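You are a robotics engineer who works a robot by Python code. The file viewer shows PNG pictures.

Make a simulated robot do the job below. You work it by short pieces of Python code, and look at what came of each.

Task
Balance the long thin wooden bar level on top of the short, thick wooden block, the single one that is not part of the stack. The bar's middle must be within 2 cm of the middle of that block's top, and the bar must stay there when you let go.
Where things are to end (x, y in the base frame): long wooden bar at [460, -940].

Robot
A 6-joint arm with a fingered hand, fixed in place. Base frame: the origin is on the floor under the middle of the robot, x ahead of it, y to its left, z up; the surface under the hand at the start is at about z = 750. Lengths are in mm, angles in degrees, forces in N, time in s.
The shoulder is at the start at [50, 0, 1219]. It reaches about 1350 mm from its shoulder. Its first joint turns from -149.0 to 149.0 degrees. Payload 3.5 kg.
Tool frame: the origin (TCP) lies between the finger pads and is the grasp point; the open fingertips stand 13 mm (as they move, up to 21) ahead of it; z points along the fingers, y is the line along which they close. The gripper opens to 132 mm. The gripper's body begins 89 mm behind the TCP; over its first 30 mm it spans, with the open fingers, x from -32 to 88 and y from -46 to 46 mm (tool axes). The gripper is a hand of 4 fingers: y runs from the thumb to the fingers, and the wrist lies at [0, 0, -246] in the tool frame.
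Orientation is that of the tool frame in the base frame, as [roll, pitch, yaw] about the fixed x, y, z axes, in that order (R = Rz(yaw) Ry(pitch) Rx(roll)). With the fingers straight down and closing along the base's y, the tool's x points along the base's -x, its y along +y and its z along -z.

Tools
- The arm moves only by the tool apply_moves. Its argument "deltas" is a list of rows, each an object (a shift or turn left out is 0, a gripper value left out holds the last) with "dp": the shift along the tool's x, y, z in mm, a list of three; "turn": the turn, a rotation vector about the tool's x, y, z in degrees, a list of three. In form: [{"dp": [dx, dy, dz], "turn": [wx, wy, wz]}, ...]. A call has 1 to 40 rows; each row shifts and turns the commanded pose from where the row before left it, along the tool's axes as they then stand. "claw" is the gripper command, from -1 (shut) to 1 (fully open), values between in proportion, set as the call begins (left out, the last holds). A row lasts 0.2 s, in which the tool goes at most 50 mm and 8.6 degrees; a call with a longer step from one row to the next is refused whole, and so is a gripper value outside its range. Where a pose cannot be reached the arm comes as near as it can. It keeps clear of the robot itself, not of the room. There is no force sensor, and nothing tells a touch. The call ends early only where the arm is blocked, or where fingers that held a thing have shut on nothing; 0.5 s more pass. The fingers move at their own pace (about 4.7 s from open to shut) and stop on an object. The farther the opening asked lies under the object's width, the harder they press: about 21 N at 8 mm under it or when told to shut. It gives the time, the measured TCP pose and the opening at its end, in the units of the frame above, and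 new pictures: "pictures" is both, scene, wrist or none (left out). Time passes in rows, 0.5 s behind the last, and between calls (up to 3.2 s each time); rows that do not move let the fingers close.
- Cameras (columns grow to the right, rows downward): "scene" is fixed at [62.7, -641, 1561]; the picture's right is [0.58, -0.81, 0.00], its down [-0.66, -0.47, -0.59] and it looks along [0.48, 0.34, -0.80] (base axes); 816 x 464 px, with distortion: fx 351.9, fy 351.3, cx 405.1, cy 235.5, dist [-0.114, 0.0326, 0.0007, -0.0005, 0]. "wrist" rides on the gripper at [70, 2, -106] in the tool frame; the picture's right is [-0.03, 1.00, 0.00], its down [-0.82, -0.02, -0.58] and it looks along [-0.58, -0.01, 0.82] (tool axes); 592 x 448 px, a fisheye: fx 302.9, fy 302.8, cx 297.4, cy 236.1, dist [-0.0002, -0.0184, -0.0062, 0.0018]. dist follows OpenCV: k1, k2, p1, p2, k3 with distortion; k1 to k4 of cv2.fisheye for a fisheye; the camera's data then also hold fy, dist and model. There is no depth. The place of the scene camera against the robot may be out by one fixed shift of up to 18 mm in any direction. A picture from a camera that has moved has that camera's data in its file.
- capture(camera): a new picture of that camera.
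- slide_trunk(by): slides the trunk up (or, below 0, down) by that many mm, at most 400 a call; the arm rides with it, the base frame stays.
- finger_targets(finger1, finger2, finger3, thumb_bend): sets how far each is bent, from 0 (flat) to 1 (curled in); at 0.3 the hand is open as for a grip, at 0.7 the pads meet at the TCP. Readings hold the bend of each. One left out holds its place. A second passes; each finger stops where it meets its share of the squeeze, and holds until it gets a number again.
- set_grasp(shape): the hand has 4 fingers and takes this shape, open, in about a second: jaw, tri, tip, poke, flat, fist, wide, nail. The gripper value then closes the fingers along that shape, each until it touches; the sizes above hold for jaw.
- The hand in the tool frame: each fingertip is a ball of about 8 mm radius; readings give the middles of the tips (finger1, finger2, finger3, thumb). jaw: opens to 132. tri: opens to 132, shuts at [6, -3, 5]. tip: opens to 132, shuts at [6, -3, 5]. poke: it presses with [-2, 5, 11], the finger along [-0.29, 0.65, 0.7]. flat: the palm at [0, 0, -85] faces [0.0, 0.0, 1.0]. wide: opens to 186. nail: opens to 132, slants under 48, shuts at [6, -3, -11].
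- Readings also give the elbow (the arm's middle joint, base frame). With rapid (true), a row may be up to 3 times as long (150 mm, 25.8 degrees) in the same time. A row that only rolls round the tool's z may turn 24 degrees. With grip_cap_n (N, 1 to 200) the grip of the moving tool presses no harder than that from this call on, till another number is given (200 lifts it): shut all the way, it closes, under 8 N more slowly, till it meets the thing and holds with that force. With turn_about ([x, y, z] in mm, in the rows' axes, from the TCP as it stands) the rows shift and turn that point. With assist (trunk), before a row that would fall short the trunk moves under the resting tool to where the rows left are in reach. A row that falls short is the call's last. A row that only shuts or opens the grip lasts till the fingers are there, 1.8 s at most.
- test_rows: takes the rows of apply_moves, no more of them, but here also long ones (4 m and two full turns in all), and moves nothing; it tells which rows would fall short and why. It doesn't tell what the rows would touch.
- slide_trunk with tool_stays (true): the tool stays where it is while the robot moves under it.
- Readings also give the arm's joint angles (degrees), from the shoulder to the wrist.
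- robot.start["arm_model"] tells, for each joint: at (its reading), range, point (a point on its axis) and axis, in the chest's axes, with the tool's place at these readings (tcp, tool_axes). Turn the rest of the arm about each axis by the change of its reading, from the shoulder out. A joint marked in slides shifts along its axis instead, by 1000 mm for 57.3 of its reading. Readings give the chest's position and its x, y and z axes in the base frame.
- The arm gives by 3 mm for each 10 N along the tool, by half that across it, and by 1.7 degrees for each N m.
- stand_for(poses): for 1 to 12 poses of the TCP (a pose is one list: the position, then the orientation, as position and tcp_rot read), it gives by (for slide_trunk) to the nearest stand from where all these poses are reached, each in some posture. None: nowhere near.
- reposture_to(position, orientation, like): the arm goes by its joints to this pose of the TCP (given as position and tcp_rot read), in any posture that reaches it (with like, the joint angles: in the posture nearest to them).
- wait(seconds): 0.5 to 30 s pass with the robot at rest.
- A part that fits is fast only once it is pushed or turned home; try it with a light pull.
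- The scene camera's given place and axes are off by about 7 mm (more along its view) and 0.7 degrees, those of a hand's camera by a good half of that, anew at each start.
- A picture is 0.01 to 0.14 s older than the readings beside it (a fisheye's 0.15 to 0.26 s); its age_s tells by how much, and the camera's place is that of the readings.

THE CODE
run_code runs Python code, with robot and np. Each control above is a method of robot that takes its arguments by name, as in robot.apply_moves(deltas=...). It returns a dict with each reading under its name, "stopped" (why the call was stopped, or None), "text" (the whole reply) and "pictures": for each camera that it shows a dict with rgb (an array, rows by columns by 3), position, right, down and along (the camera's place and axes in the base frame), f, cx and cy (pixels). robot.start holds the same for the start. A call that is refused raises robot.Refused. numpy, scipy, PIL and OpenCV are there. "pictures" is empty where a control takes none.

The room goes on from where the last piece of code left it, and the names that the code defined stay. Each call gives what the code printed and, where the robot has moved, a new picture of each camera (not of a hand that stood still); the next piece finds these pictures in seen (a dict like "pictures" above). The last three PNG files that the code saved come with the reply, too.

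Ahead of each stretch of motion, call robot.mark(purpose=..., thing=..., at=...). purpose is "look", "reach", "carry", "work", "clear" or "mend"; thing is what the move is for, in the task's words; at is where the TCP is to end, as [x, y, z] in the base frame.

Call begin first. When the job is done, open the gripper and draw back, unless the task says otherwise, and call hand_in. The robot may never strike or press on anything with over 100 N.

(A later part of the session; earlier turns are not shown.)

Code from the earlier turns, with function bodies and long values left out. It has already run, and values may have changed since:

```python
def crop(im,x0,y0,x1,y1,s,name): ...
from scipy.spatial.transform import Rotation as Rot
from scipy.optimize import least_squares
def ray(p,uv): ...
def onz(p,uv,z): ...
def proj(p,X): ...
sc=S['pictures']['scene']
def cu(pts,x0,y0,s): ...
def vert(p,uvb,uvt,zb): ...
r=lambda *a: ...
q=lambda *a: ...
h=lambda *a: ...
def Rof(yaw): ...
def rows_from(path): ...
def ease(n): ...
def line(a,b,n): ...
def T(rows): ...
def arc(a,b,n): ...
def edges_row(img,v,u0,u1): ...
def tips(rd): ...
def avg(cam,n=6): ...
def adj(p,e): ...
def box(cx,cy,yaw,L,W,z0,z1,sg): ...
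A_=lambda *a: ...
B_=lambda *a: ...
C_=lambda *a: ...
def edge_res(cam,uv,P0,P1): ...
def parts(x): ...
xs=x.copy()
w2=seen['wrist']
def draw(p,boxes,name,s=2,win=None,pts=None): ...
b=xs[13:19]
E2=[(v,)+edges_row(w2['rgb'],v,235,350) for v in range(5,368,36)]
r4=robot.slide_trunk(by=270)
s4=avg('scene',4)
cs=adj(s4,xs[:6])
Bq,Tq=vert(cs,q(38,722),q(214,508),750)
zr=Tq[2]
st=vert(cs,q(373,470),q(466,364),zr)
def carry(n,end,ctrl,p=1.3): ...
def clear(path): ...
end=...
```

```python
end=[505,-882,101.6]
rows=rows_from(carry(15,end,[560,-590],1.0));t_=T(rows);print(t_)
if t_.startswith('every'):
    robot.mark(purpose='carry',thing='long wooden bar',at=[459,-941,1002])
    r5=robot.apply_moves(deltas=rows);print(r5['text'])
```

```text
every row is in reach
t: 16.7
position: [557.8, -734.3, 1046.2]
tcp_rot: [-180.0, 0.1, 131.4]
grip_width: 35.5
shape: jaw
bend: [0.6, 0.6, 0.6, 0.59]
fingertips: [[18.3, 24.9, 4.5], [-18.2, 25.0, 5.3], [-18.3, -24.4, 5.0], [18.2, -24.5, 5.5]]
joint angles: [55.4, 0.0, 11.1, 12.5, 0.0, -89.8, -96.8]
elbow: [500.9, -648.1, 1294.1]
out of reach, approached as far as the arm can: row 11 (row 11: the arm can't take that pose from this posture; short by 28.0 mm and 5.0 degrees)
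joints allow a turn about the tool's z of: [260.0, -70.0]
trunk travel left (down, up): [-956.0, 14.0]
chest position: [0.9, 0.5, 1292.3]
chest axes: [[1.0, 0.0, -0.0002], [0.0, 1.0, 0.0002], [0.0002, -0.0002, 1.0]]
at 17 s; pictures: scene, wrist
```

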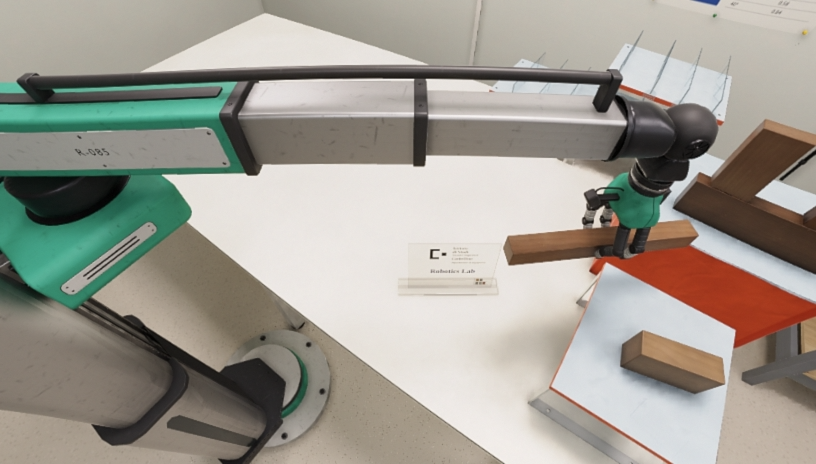

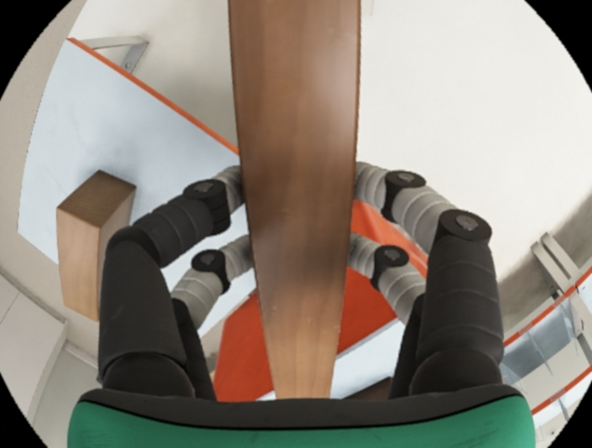

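```python
s5=avg('scene',4);w5=avg('wrist',3)
crop(w5['rgb'],10,150,170,340,6,'a.png')
crop(s5['rgb'],495,195,710,275,8,'b.png')
crop(w5['rgb'],10,10,170,150,6,'c.png')
```

```text
at 17 s; pictures: a.png, b.png, c.png
```

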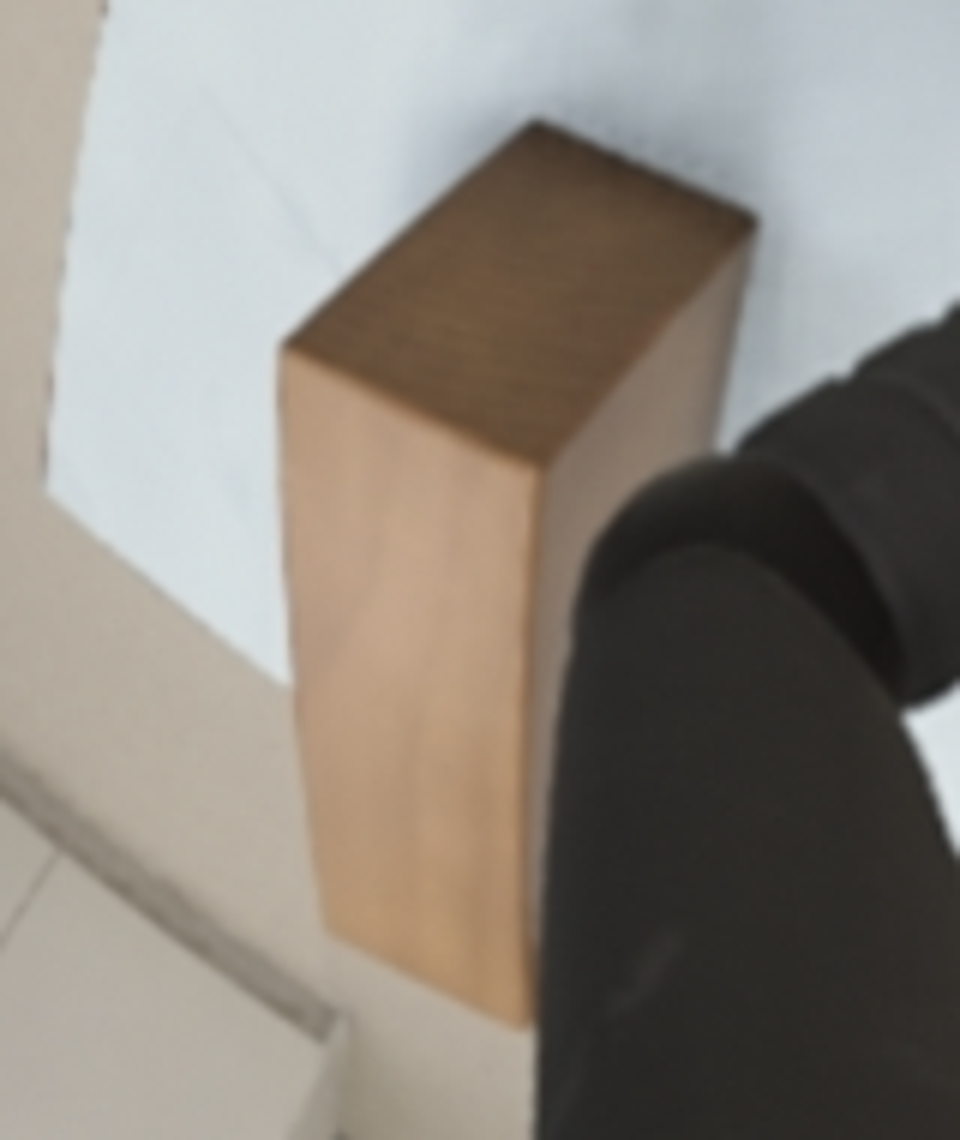

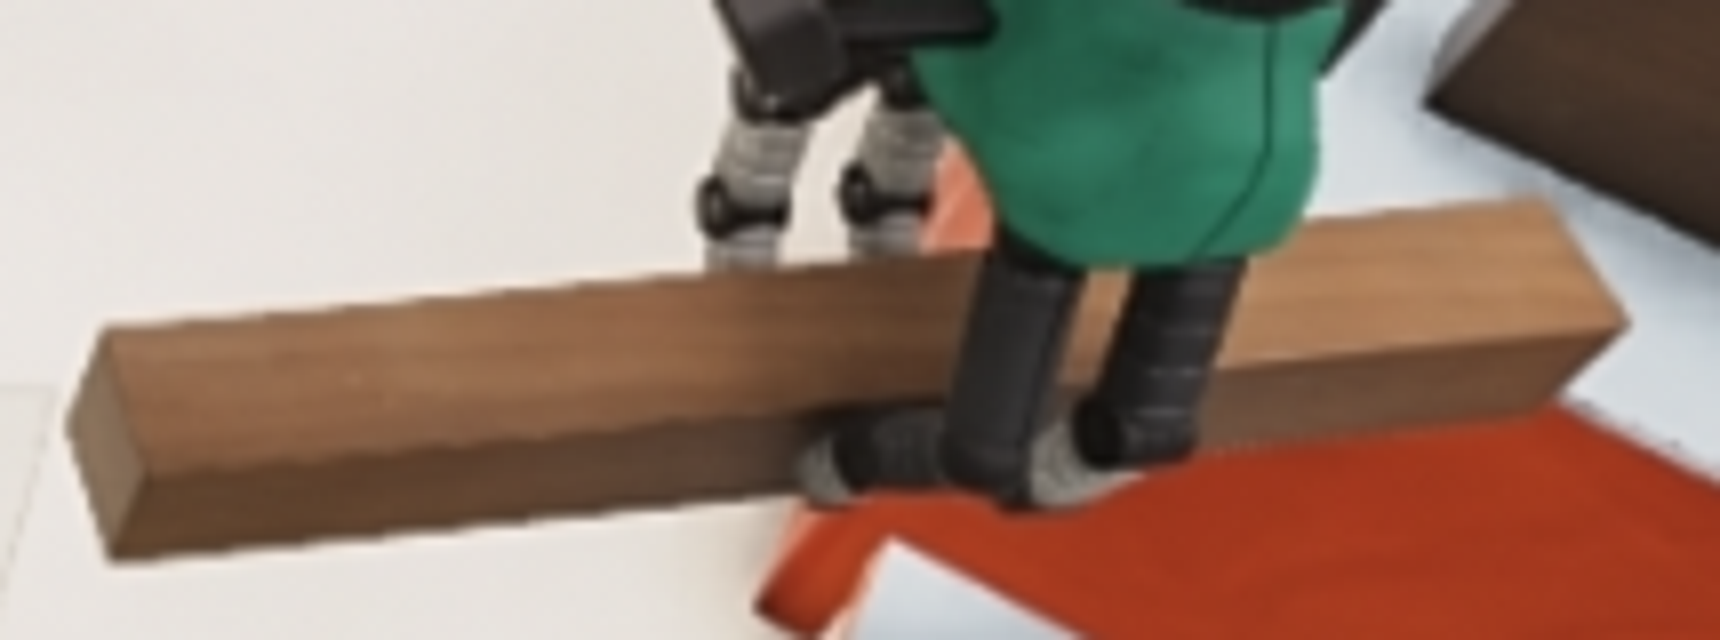

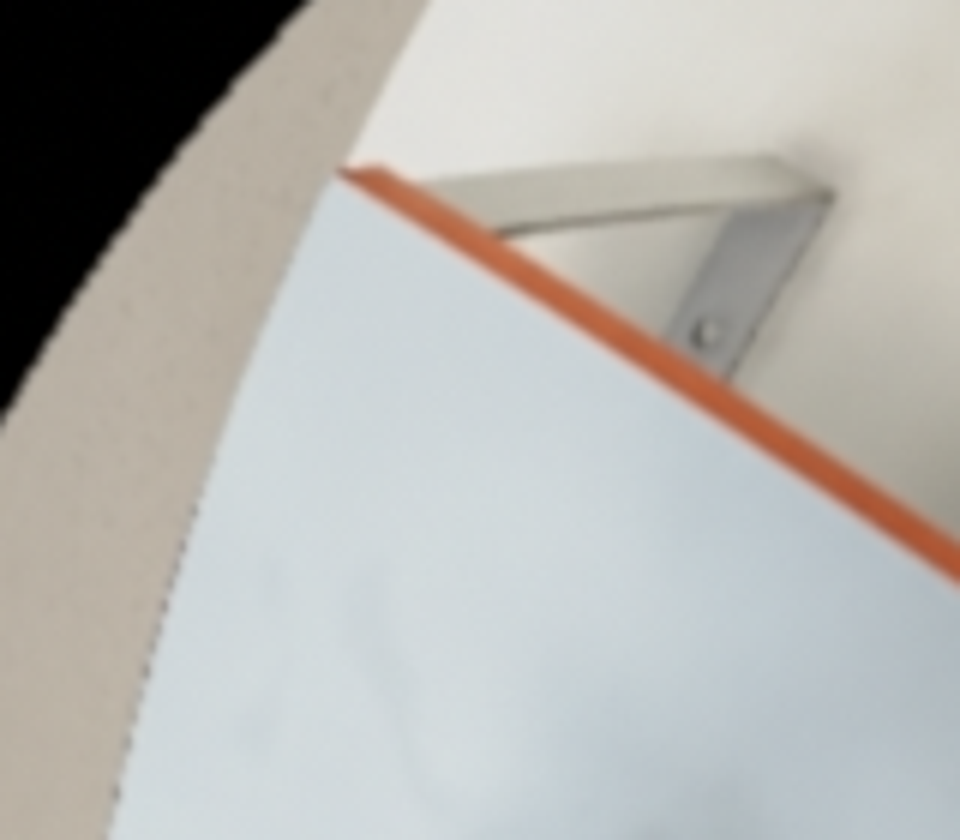

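```python
kw5=cu([[281,345],[541,469],[537,117],[761,217],[326,932],[527,1032]],10,150,6)
ksg=[(-1,-1,1),(-1,1,1),(-1,-1,0),(-1,1,0),(1,-1,1),(1,1,1)]
bs5=cu([[105,327],[148,476],[110,562],[66,424],[1543,195],[1631,322],[1553,402]],495,195,8)
bsg=[(-1,1,1),(-1,-1,1),(-1,-1,0),(-1,1,0),(1,1,1),(1,-1,1),(1,-1,0)]
def parts2(x):
    o=parts(x[:41]);o.pop('kp')
    es,ew=x[:6],x[6:12];zt=x[12];b=x[13:19];k=x[19:26]
    n5=x[41:47];hb=x[47:51];G=x[51:57].reshape(2,3);n2=x[57:63]
    cs=adj(sc,es);c5=adj(w5,ew+n5);c2=adj(w2,ew+n2)
    o['n']=np.r_[n5[:3]/1.2,n5[3:]/0.15,n2[:3]/1.2,n2[3:]/0.15]
    o['kw']=(proj(c5,box(*k,ksg))-kw5).ravel()/0.5
    o['b5']=(proj(cs,box(hb[0],hb[1],hb[2],b[3],b[4],hb[3],hb[3]+b[5],bsg))-bs5).ravel()/0.5
    i0=Rof(200.4).T@(np.array([b[0],b[1],zt])-[859.1,-543.2,774.5]);i5=Rof(131.4).T@(np.array([hb[0],hb[1],hb[3]])-[557.8,-734.3,1045.3])
    o['hand']=(i5-i0)/[1.2,2,1.2]
    o['G']=np.r_[(proj(cs,G)-[r(163,586),r(154,682)]).ravel(),(proj(c5,G)-cu([[334,174],[706,331]],10,10,6)).ravel()]/0.6
    o['Gz']=np.array([G[0,2]-k[5],G[1,2]-zt-2.5])/1
    bx=lambda sg: box(b[0],b[1],b[2],b[3],b[4],zt,zt+b[5],sg);Ea=np.array(E2)
    o['be2']=np.r_[edge_res(c2,Ea[:,[1,0]],*bx([(1,-1,1),(-1,-1,1)])),edge_res(c2,Ea[:,[2,0]],*bx([(1,1,1),(-1,1,1)]))]/1.0
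    o['bw2']=(proj(c2,bx([(1,1,1),(1,-1,1)]))-cu([[645,741],[561,743]],0,0,2)).ravel()/0.6
    return o
x0=np.r_[xs,np.zeros(6),558,-735,-48.6,1021,315,-778,902,330,-820,752,np.zeros(6)]
sol=least_squares(lambda x:np.concatenate(list(parts2(x).values())),x0,x_scale='jac')
x=sol.x;sd=np.sqrt(np.diag(np.linalg.inv(sol.jac.T@sol.jac)));x2=x.copy()
for n,a,b_ in (('es',0,6),('ew',6,12),('zt',12,13),('bar',13,19),('blk',19,26),('held',47,51),('G',51,57)): print(n,x[a:b_],sd[a:b_])
for k_,v in parts2(x).items(): print(k_,np.abs(v).max().round(2),end='; ')
print('\nin hand',Rof(131.4).T@(np.array([x[47],x[48],x[50]])-[557.8,-734.3,1045.3]))
```

```text
es [ 2.91 12.99 -1.89 -0.33 -0.31  0.28] [3.04 2.68 2.24 0.12 0.16 0.13]
ew [-0.63  1.03 -3.13 -0.01  0.36  0.26] [0.9  0.9  1.48 0.16 0.16 0.07]
zt [751.14] [1.49]
bar [ 860.96 -543.05   20.29  368.83   39.68   35.01] [1.16 0.87 0.13 1.51 0.3  0.84]
blk [ 455.49 -936.54  -78.16  137.5    45.79  911.31  984.91] [1.55 1.59 0.2  0.83 0.42 2.01 1.76]
held [ 558.88 -735.82  -48.5  1022.56] [1.66 1.04 0.2  1.69]
G [ 314.43 -777.31  910.41  327.62 -824.01  753.32] [1.89 1.37 2.06 1.96 1.49 1.79]
pri 1.3; f 0.66; fz 0.58; t0 1.0; t1 1.11; tw 0.99; bs 1.51; bw 0.87; be 0.96; k 1.1; n 1.47; kw 0.99; b5 2.24; hand 0.51; G 0.71; Gz 0.91; be2 0.33; bw2 0.46; 
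in hand [-1.85 -0.2  22.74]
at 17 s; pictures: none, as the robot has not moved
```

```python
import re,ast
def endpos(rows):
    t=robot.test_rows(deltas=rows)['text'];return t.split('\n')[0],np.mean(ast.literal_eval(t.split('(base frame): ')[1].split('\n')[0]),0)
def line2(a,b,n):
    v=np.minimum(np.minimum(np.arange(1,n+1),np.arange(n,0,-1)),2.2);s=np.r_[0,np.cumsum(v)]/v.sum()
    a=np.array(a,float);return [a+(np.array(b)-a)*u for u in s]
print(endpos([{'dp':[0,0,0]}]))
tgt=[456,-935.3,101.8]
rows=rows_from(line2([557.8,-734.3,131.4],tgt,8));t_,e_=endpos(rows);print(t_,e_)
if t_.startswith('every') and np.linalg.norm(e_[:2]-tgt[:2])<2.5:
    robot.mark(purpose='carry',thing='long wooden bar',at=[456,-935,1008])
    r6=robot.apply_moves(deltas=rows);print(r6['text'])
```

```text
('every row is in reach', array([ 556.25, -733.75, 1036.  ]))
would fall short: row 3 (row 3: the arm can't take that pose from this posture; short by 23.0 mm and 3.0 degrees; no clear posture reaches the last pose from here; with assist the robot looks for a place from which the rows are in reach) [ 453.25 -934.25 1036.  ]
at 17 s; pictures: scene, wrist
```

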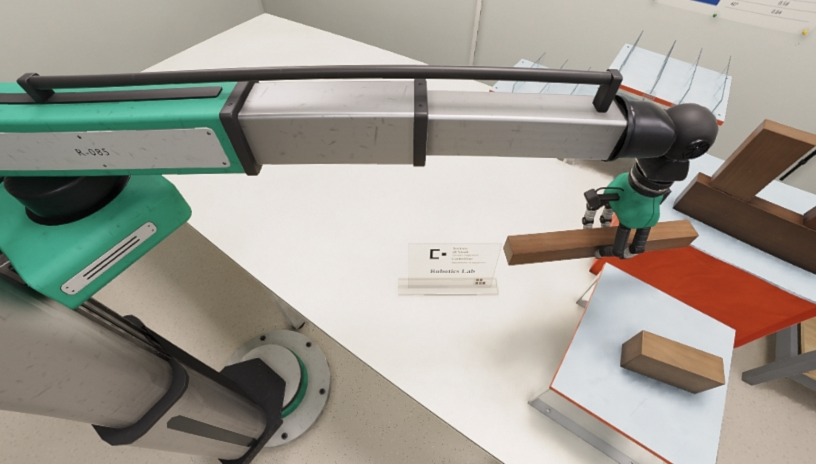

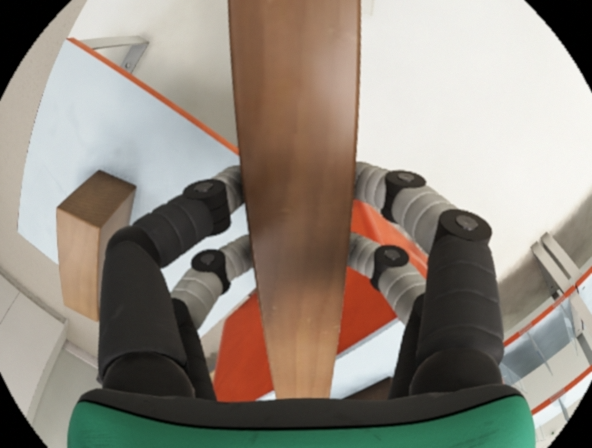

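```python
def cmd_pose():
    M=[];c=[]
    for i in range(3):
        d=np.zeros(3);d[i]=1500
        a=endpos([{'dp':d.tolist()}])[1];b_=endpos([{'dp':(-d).tolist()}])[1]
        M.append((a-b_)/3000);c+= [a,b_]
    R=Rot.from_matrix(np.array(M).T);return np.mean(c,0)-R.apply([0,0.25,5.1]),R
pc,Rc=cmd_pose();print(pc,Rc.as_euler('xyz',degrees=True))
def rows3(pc,Rc,path,z):
    out=[];p=pc;R=Rc
    for a in path[1:]:
        p2=np.array([a[0],a[1],z]);R2=Rot.from_matrix(Rof(a[2]))
        out.append({'dp':R.inv().apply(p2-p).tolist(),'turn':np.degrees((R.inv()*R2).as_rotvec()).tolist()});p,R=p2,R2
    return out
for z in (1043,1044,1044.5,1045,1045.5,1046,1047):
    for n in (7,8):
        t_,e_=endpos(rows3(pc,Rc,line2([pc[0],pc[1],131.2],tgt,n),z));print(z,n,t_[:60],e_)
```

```text
[ 556.06 -733.79 1041.1 ] [180.     0.   131.17]
1043 7 would fall short: row 5 (row 5: the arm can't take that pose [ 456.25 -935.5  1038.  ]
1043 8 would fall short: row 5 (row 5: the arm can't take that pose [ 456.25 -935.5  1038.  ]
1044 7 every row is in reach [ 456.25 -935.5  1039.  ]
1044 8 every row is in reach [ 456.25 -935.5  1039.  ]
1044.5 7 every row is in reach [ 456.25 -935.5  1040.  ]
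1044.5 8 every row is in reach [ 456.25 -935.5  1040.  ]
1045 7 would fall short: row 1, 5 (row 1: the arm can't take that p [ 456.25 -935.5  1040.  ]
1045 8 every row is in reach [ 456.25 -935.5  1040.  ]
1045.5 7 would fall short: row 1, 5 (row 1: the arm can't take that p [ 456.25 -935.5  1041.  ]
1045.5 8 would fall short: row 1, 5 (row 1: the arm can't take that p [ 456.25 -935.5  1041.  ]
1046 7 would fall short: row 1, 5 (row 1: the arm can't take that p [ 456.25 -935.5  1041.  ]
1046 8 would fall short: row 1, 5 (row 1: the arm can't take that p [ 456.25 -935.5  1041.  ]
1047 7 would fall short: row 1, 5 (row 1: the arm can't take that p [ 456.25 -935.5  1042.  ]
1047 8 would fall short: row 1, 5 (row 1: the arm can't take that p [ 456.25 -935.5  1042.  ]
at 17 s; pictures: scene, wrist
```

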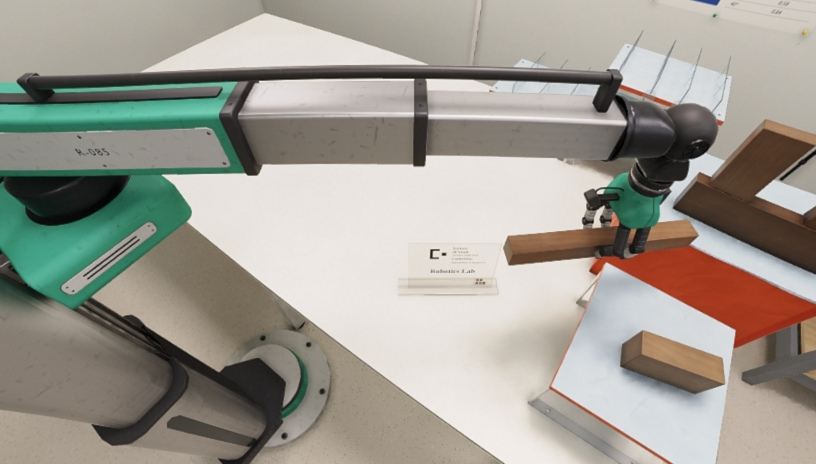

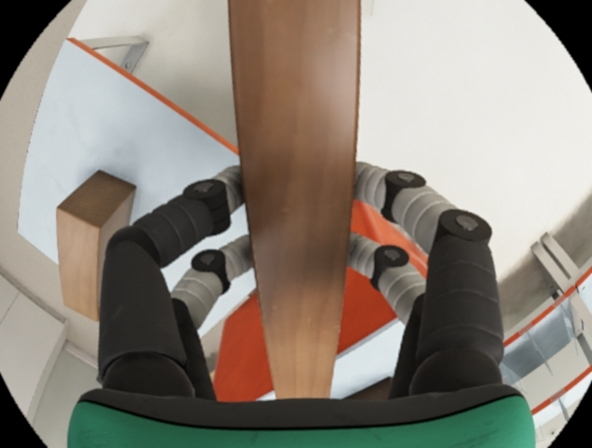

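```python
rows=rows3(pc,Rc,line2([pc[0],pc[1],131.2],[455.5,-935.3,101.8],8),1044.5);t_,e_=endpos(rows);print(t_,e_)
if t_.startswith('every'):
    robot.mark(purpose='carry',thing='long wooden bar',at=[456,-935,1008])
    r6=robot.apply_moves(deltas=rows);print(r6['text'])
```

```text
every row is in reach [ 455.75 -935.   1040.  ]
t: 18.9
position: [455.4, -932.9, 1044.9]
tcp_rot: [179.9, 0.0, 101.9]
grip_width: 35.5
shape: jaw
bend: [0.6, 0.6, 0.6, 0.59]
fingertips: [[18.3, 24.9, 4.5], [-18.2, 25.0, 5.3], [-18.3, -24.4, 5.0], [18.2, -24.5, 5.5]]
joint angles: [66.5, 0.0, 14.7, 16.0, 0.1, -90.0, -78.6]
elbow: [415.0, -842.1, 1290.6]
joints allow a turn about the tool's z of: [0.0, 0.0]
trunk travel left (down, up): [-956.0, 14.0]
chest position: [0.8, 0.4, 1291.7]
chest axes: [[1.0, -0.0001, -0.0001], [0.0001, 1.0, 0.0003], [0.0001, -0.0003, 1.0]]
at 19 s; pictures: scene, wrist
```

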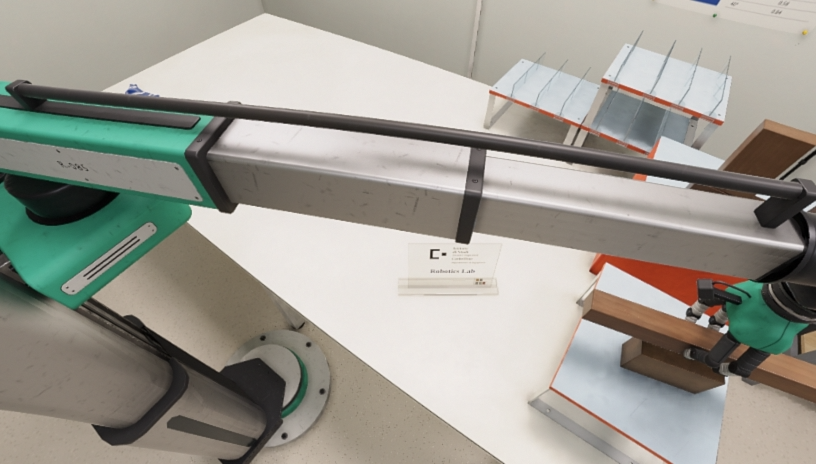

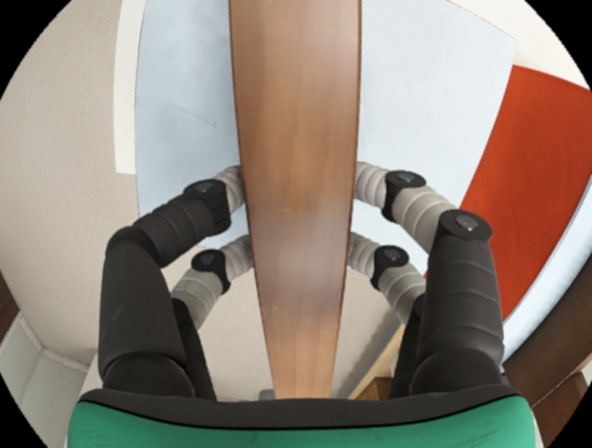

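```python
s6=avg('scene',4);cs=adj(s6,x2[:6]);k=x2[19:26];b=x2[13:19]
c=np.array(r6['position'])+Rof(101.9)@[-1.85,-0.2,22.74]
draw(cs,[(c[0],c[1],-78.0,b[3],b[4],c[2],c[2]+b[5]),tuple(k)],'a.png',6,(570,270,816,420))
crop(s6['rgb'],570,270,816,420,6,'b.png')
print(c)
```

```text
[ 455.59 -934.75 1022.16]
at 19 s; pictures: a.png, b.png
```

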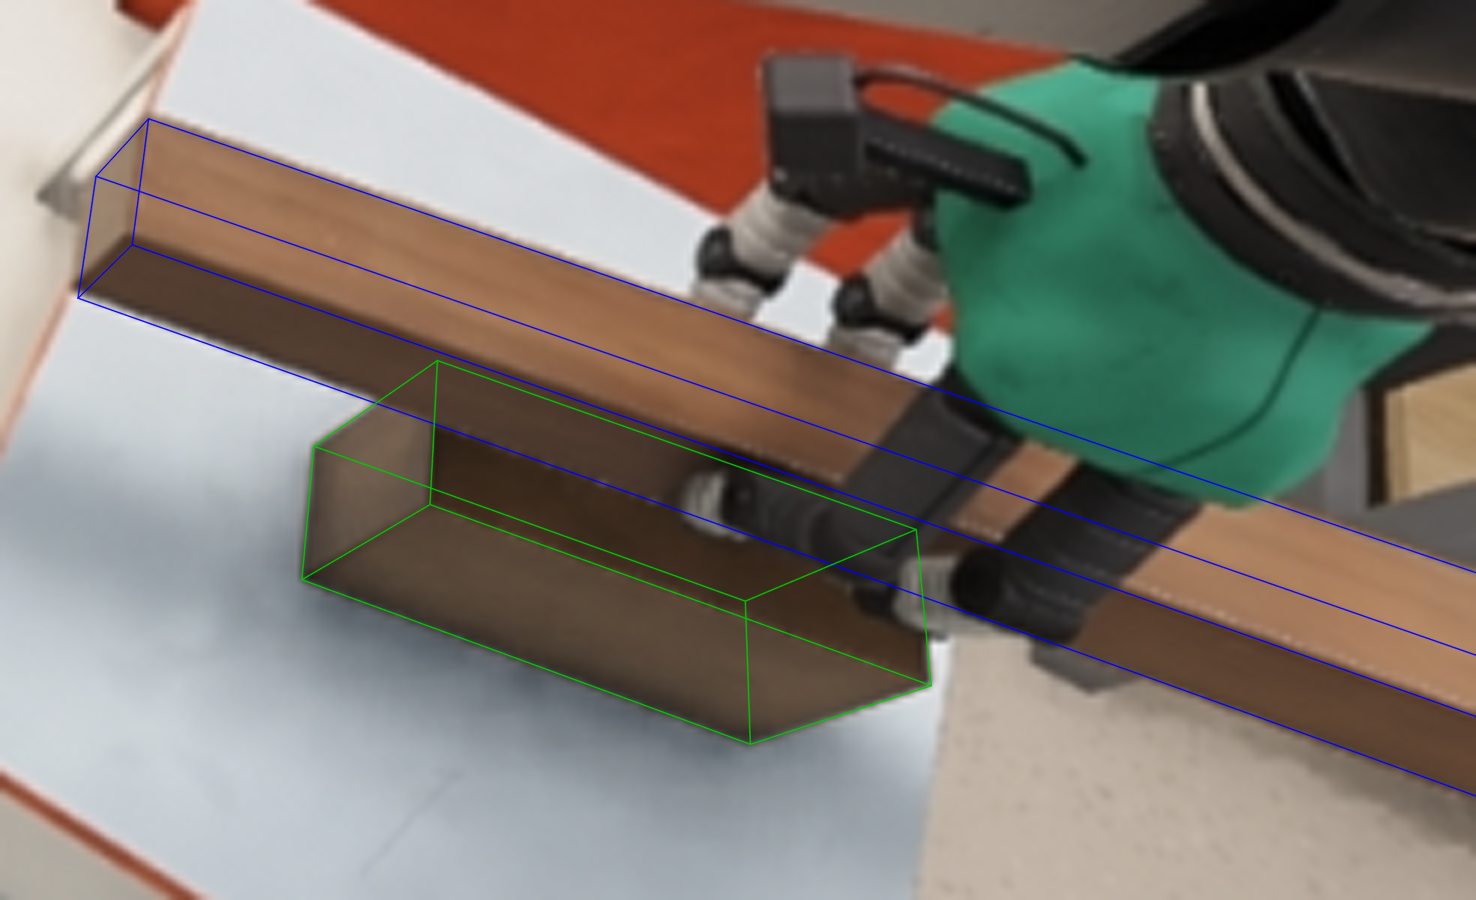

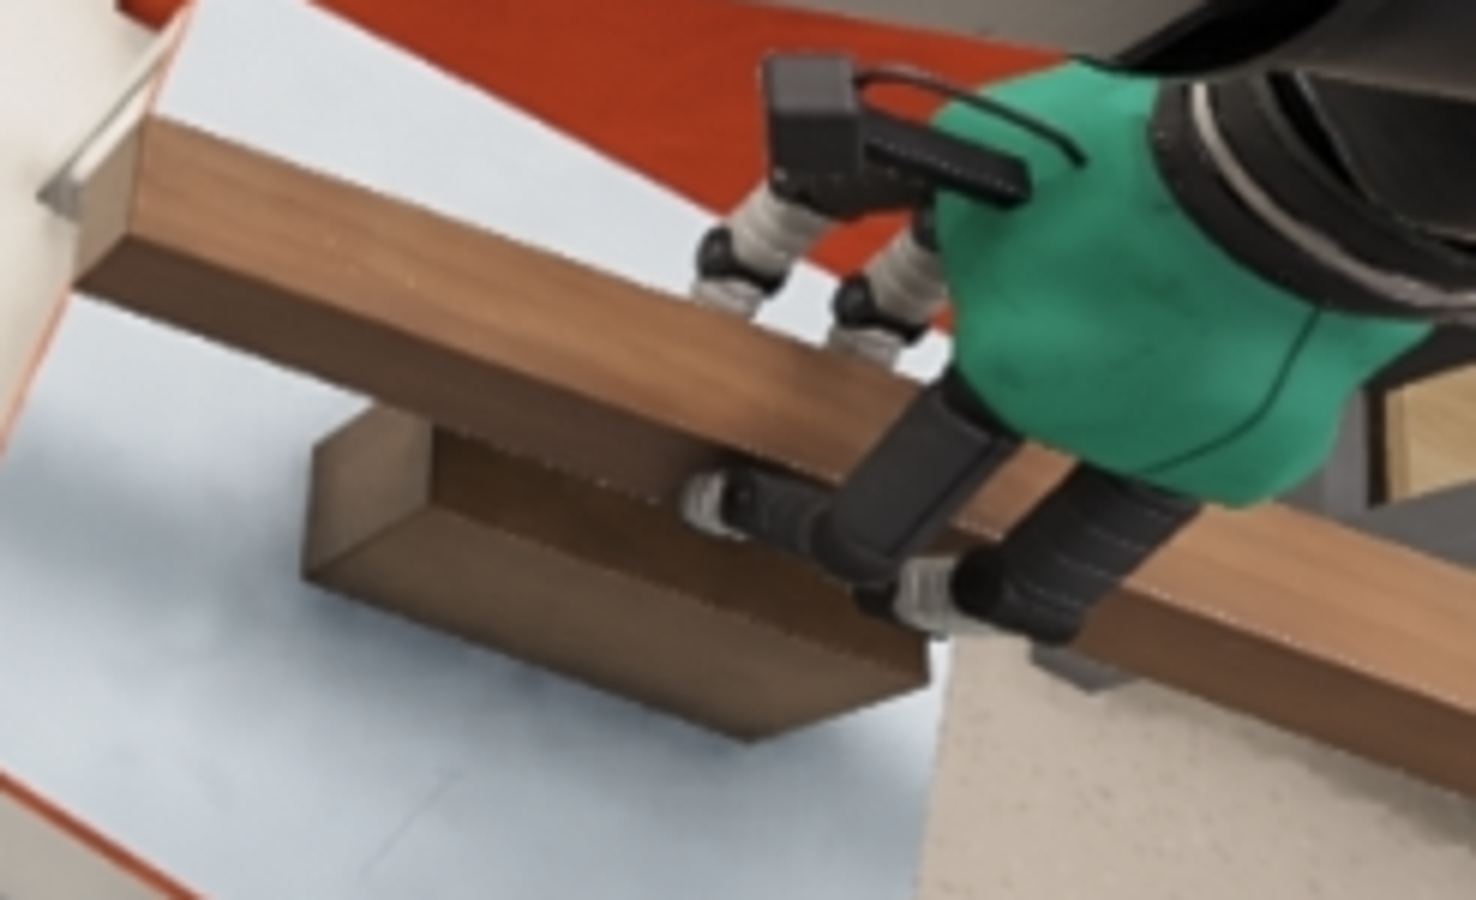

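```python
w6=seen['wrist']
robot.mark(purpose='carry',thing='long wooden bar',at=[456,-934,1007])
r7=robot.slide_trunk(by=-38);print(r7['text'])
s7=avg('scene',4);w7=avg('wrist',2);cs=adj(s7,x2[:6])
c=np.array(r7['position'])+Rof(101.9)@[-1.85,-0.2,22.74];print(c)
draw(cs,[(c[0],c[1],-78.0,b[3],b[4],k[6],k[6]+b[5]),tuple(k)],'a.png',6,(560,280,816,420))
crop(s7['rgb'],560,280,816,420,6,'b.png')
for v in (20,80,140,330,380):
    u=(215,375) if v<200 else (255,350)
    print(v,np.array(edges_row(w6['rgb'],v,*u)),np.array(edges_row(w7['rgb'],v,*u)))
```

```text
t: 19.9
position: [455.2, -932.4, 1009.2]
tcp_rot: [179.9, 0.2, 102.1]
grip_width: 36.8
shape: jaw
bend: [0.6, 0.6, 0.61, 0.59]
fingertips: [[18.3, 25.3, 3.2], [-18.0, 25.2, 3.9], [-17.7, -24.2, 3.3], [17.8, -24.5, 4.2]]
joint angles: [66.5, 0.0, 14.8, 16.1, 0.1, -89.9, -78.6]
elbow: [421.9, -843.2, 1252.4]
trunk travel left (down, up): [-918.0, 52.0]
chest position: [-0.7, 1.5, 1255.2]
chest axes: [[1.0, 0.0, 0.0009], [0.0, 1.0, -0.0018], [-0.0009, 0.0018, 1.0]]
[ 455.39 -934.25  986.46]
20 [228.46 361.39] [227.24 363.06]
80 [232.04 360.38] [230.91 361.95]
140 [237.37 357.39] [236.23 358.74]
330 [262.73 339.  ] [262.49 339.73]
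380 [271.64 331.72] [271.51 332.16]
at 20 s; pictures: scene, wrist, a.png, b.png
```

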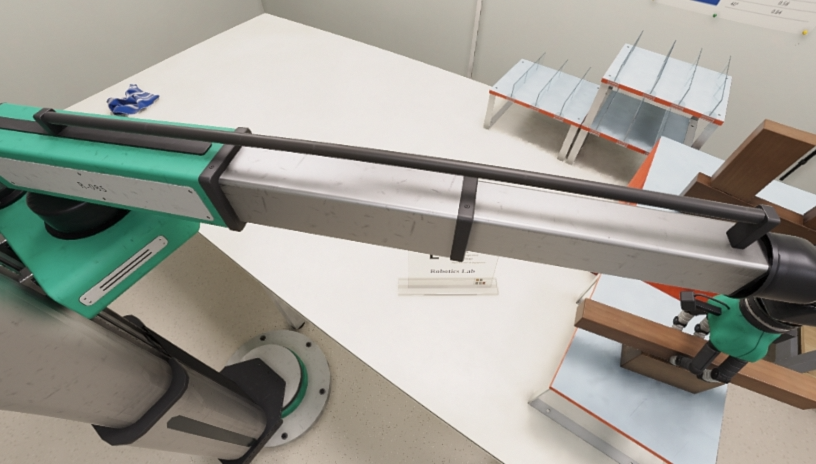

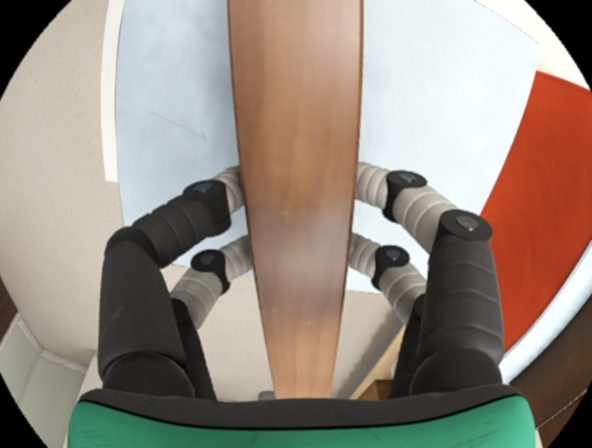

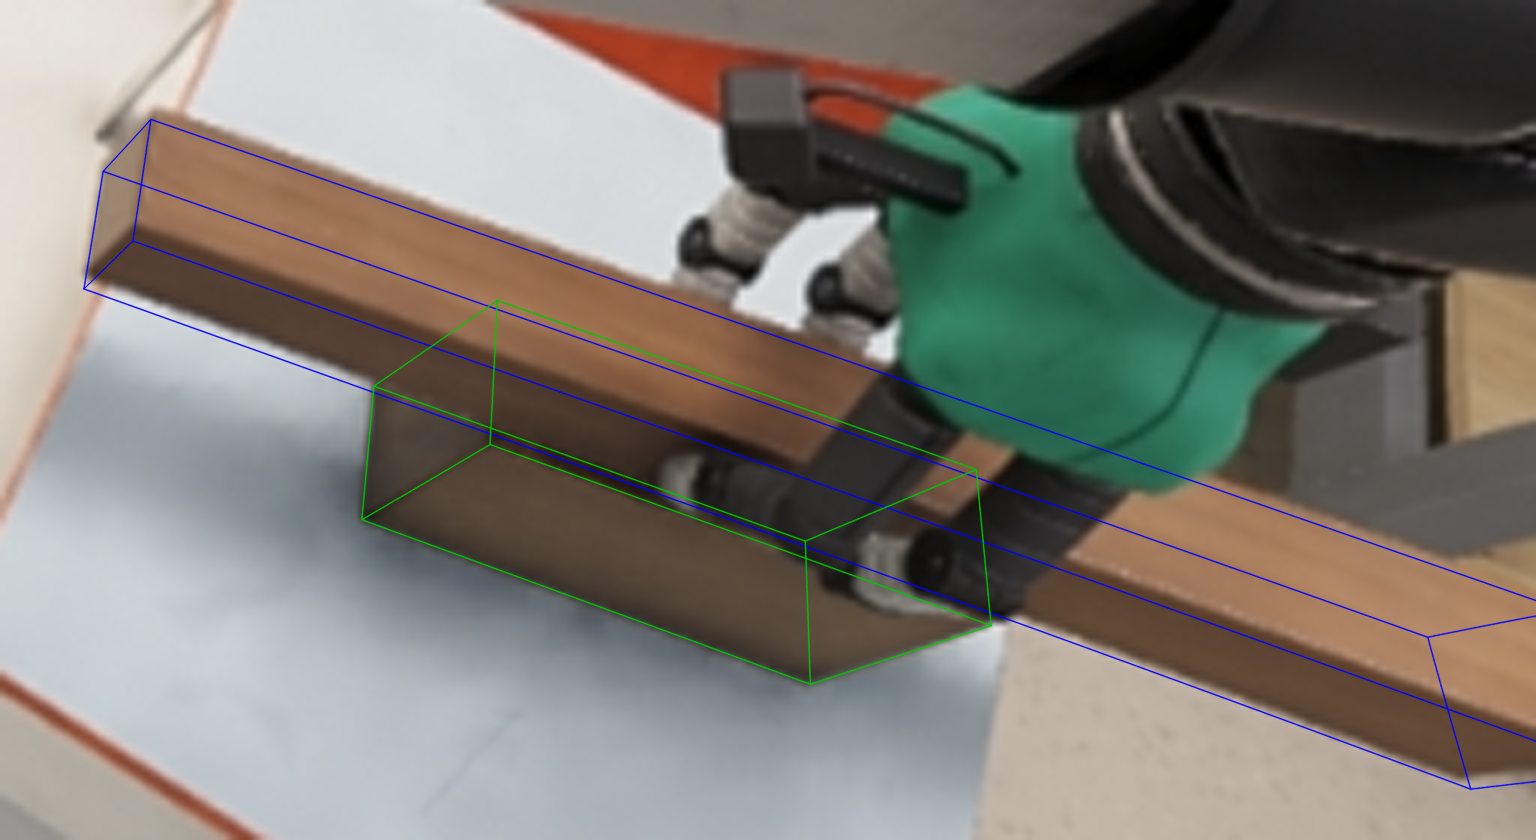

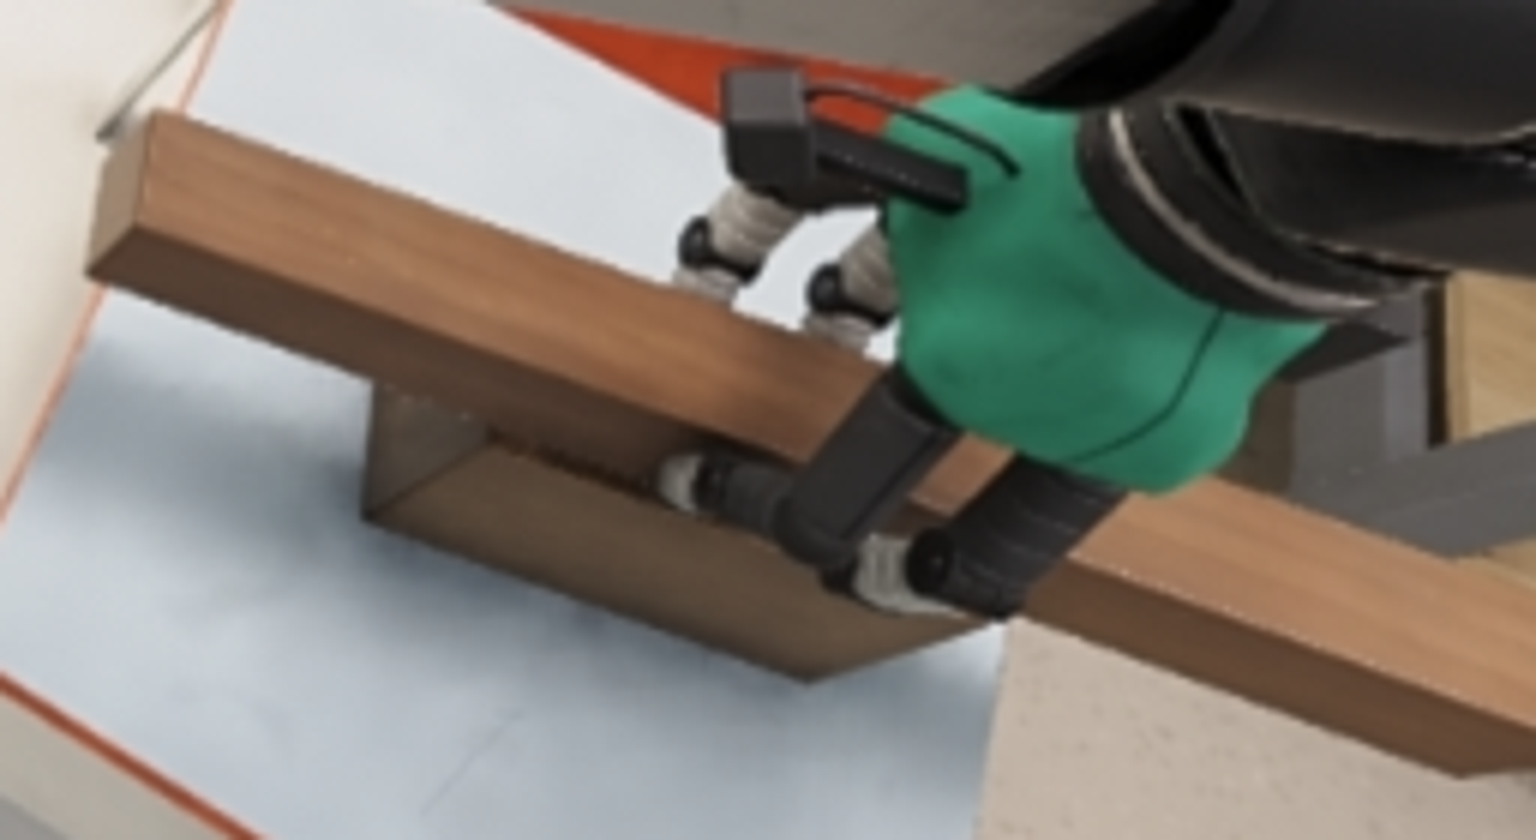

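```python
robot.mark(purpose='clear',thing='long wooden bar',at=[455,-933,1057])
r8=robot.apply_moves(deltas=[{'dp':[0,0,0]}],claw=0.25);print(r8['text'])
if r8['grip_width']>60:
    r8=robot.slide_trunk(by=50);print(r8['text'])
```

```text
t: 21.7
position: [455.8, -932.9, 1007.8]
tcp_rot: [-179.9, 0.0, 102.0]
grip_width: 80.4
shape: jaw
bend: [0.45, 0.45, 0.45, 0.46]
fingertips: [[17.9, 48.8, 5.4], [-18.3, 49.4, 5.5], [-18.0, -48.6, 5.2], [17.6, -49.4, 5.5]]
joint angles: [66.5, 0.0, 14.7, 16.0, 0.0, -90.0, -78.6]
elbow: [413.8, -842.7, 1251.7]
joints allow a turn about the tool's z of: [250.0, -90.0]
trunk travel left (down, up): [-918.0, 52.0]
chest position: [-0.5, 0.3, 1252.4]
chest axes: [[1.0, 0.0, 0.0], [0.0, 1.0, 0.0], [0.0, 0.0, 1.0]]
t: 22.9
position: [455.2, -932.6, 1056.3]
tcp_rot: [-179.9, 0.0, 102.0]
grip_width: 80.4
shape: jaw
bend: [0.45, 0.45, 0.45, 0.46]
fingertips: [[17.9, 48.8, 5.4], [-18.3, 49.4, 5.5], [-18.0, -48.6, 5.2], [17.6, -49.4, 5.5]]
joint angles: [66.5, 0.0, 14.7, 16.0, 0.0, -90.0, -78.6]
elbow: [414.9, -840.5, 1304.3]
trunk travel left (down, up): [-968.0, 2.0]
chest position: [-0.3, -0.6, 1303.4]
chest axes: [[1.0, 0.0, 0.0], [0.0, 1.0, 0.0], [0.0, 0.0, 1.0]]
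at 23 s; pictures: scene, wrist
```

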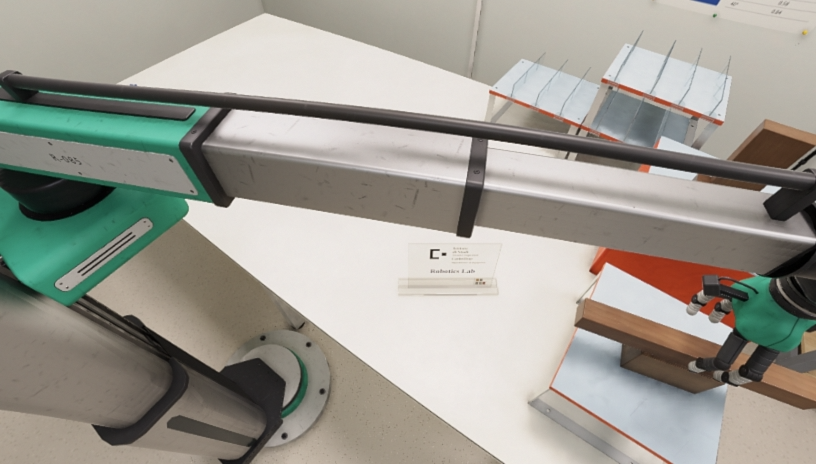

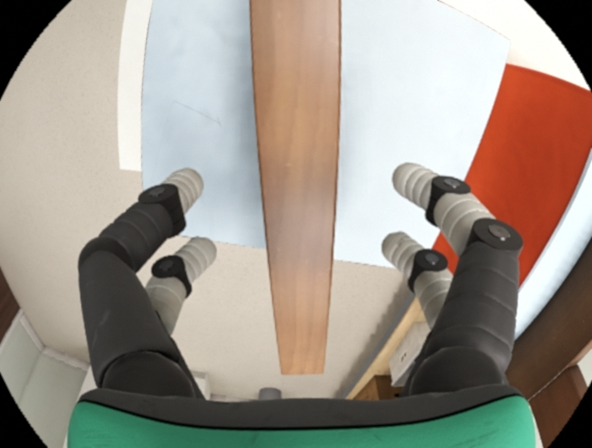

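```python
w8=seen['wrist']
pc,Rc=cmd_pose();print(pc,Rc.as_euler('xyz',degrees=True))
ok=[]
for z in (1056.5,1057,1056,1057.5,1055.5):
    rows=rows3(pc,Rc,line2([pc[0],pc[1],101.9],[580,-730,110],7),z);t_,e_=endpos(rows);print(z,t_[:60],e_)
    if t_.startswith('every'): ok.append(rows)
if ok:
    robot.mark(purpose='clear',thing='long wooden bar',at=[580,-730,1057])
    r9=robot.apply_moves(deltas=ok[0],claw=1);print(r9['text'])
```

```text
[ 454.76 -933.68 1057.1 ] [180.    0.  101.8]
1056.5 every row is in reach [ 580. -730. 1051.]
1057 every row is in reach [ 580. -730. 1052.]
1056 would fall short: row 5 (row 5: the arm can't take that pose [ 580. -730. 1051.]
1057.5 every row is in reach [ 580. -730. 1052.]
1055.5 would fall short: row 5 (row 5: the arm can't take that pose [ 580. -730. 1050.]
t: 24.0
position: [523.7, -824.9, 1057.2]
tcp_rot: [-179.9, 0.2, 106.1]
grip_width: 131.9
shape: jaw
bend: [0.3, 0.29, 0.3, 0.3]
fingertips: [[17.5, 74.8, 5.9], [-18.2, 75.8, 5.6], [-18.5, -73.8, 5.0], [17.5, -74.3, 6.2]]
joint angles: [60.1, 0.0, 12.9, 14.1, -0.3, -89.7, -76.2]
elbow: [474.0, -736.7, 1305.0]
out of reach, approached as far as the arm can: row 4 (row 4: the arm can't take that pose from this posture; short by 11.0 mm and 0.0 degrees)
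joints allow a turn about the tool's z of: [240.0, -90.0]
trunk travel left (down, up): [-968.0, 2.0]
chest position: [-0.1, -0.3, 1303.7]
chest axes: [[1.0, -0.0003, -0.0002], [0.0003, 1.0, -0.0003], [0.0002, 0.0003, 1.0]]
at 24 s; pictures: scene, wrist
```

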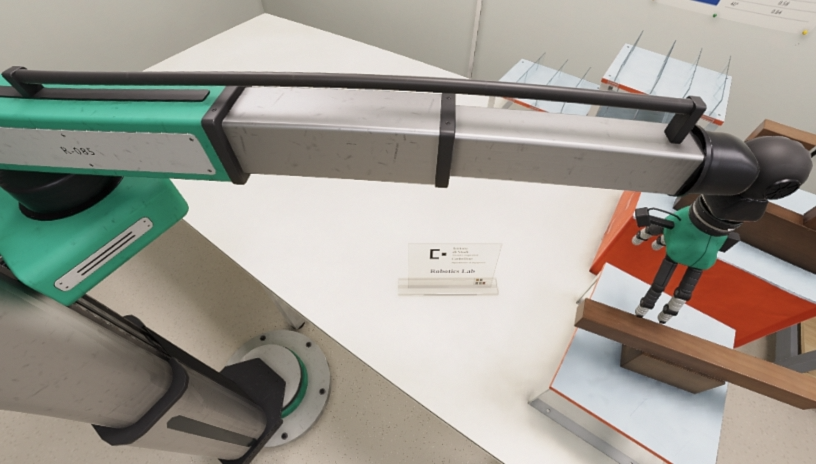

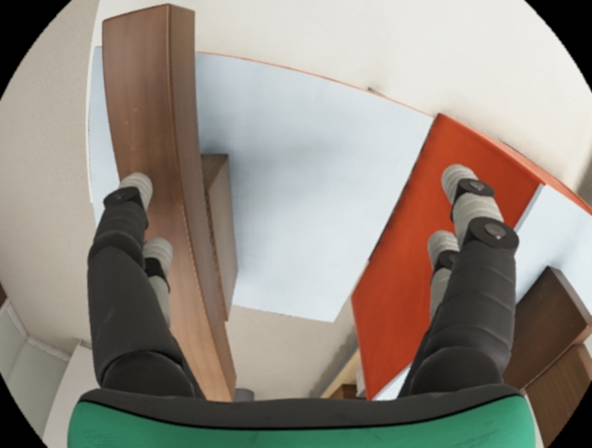

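```python
w9=avg('wrist',2);s9=avg('scene',3)
pc,Rc=cmd_pose();print(pc,Rc.as_euler('xyz',degrees=True))
ok=[]
for z in (1057,1057.5,1056.5,1058):
    rows=rows3(pc,Rc,line2([pc[0],pc[1],106.1],[600,-700,111],5),z);t_,e_=endpos(rows);print(z,t_[:60],e_)
    if t_.startswith('every'): ok.append(rows)
if ok:
    robot.mark(purpose='clear',thing='long wooden bar',at=[600,-700,1057])
    r10=robot.apply_moves(deltas=ok[0]);print(r10['text'])
s10=avg('scene',4)
crop(s10['rgb'],560,280,816,420,6,'b.png')
draw(adj(w9,x2[6:12]),[(457.5,-933.5,-78.0,b[3],b[4],k[6]+1,k[6]+b[5]+2),tuple(k)],'a.png',3,(60,0,360,420))
```

```text
[ 522.76 -822.86 1058.35] [180.     0.   106.31]
1057 every row is in reach [ 599.75 -700.   1052.25]
1057.5 every row is in reach [ 599.75 -700.   1052.25]
1056.5 every row is in reach [ 599.75 -700.   1051.25]
1058 every row is in reach [ 599.75 -700.   1053.25]
t: 25.4
position: [601.1, -699.8, 1056.6]
tcp_rot: [-179.8, -0.1, 111.1]
grip_width: 131.9
shape: jaw
bend: [0.3, 0.29, 0.3, 0.3]
fingertips: [[17.5, 74.8, 5.9], [-18.2, 75.8, 5.6], [-18.5, -73.8, 5.0], [17.5, -74.3, 6.2]]
joint angles: [51.7, 0.0, 11.2, 12.4, -0.2, -90.1, -72.8]
elbow: [542.2, -622.1, 1302.0]
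joints allow a turn about the tool's z of: [240.0, -100.0]
trunk travel left (down, up): [-968.0, 2.0]
chest position: [-0.2, -0.6, 1303.7]
chest axes: [[1.0, 0.0, -0.0001], [0.0, 1.0, 0.0], [0.0001, 0.0, 1.0]]
at 25 s; pictures: scene, wrist, b.png, a.png
```

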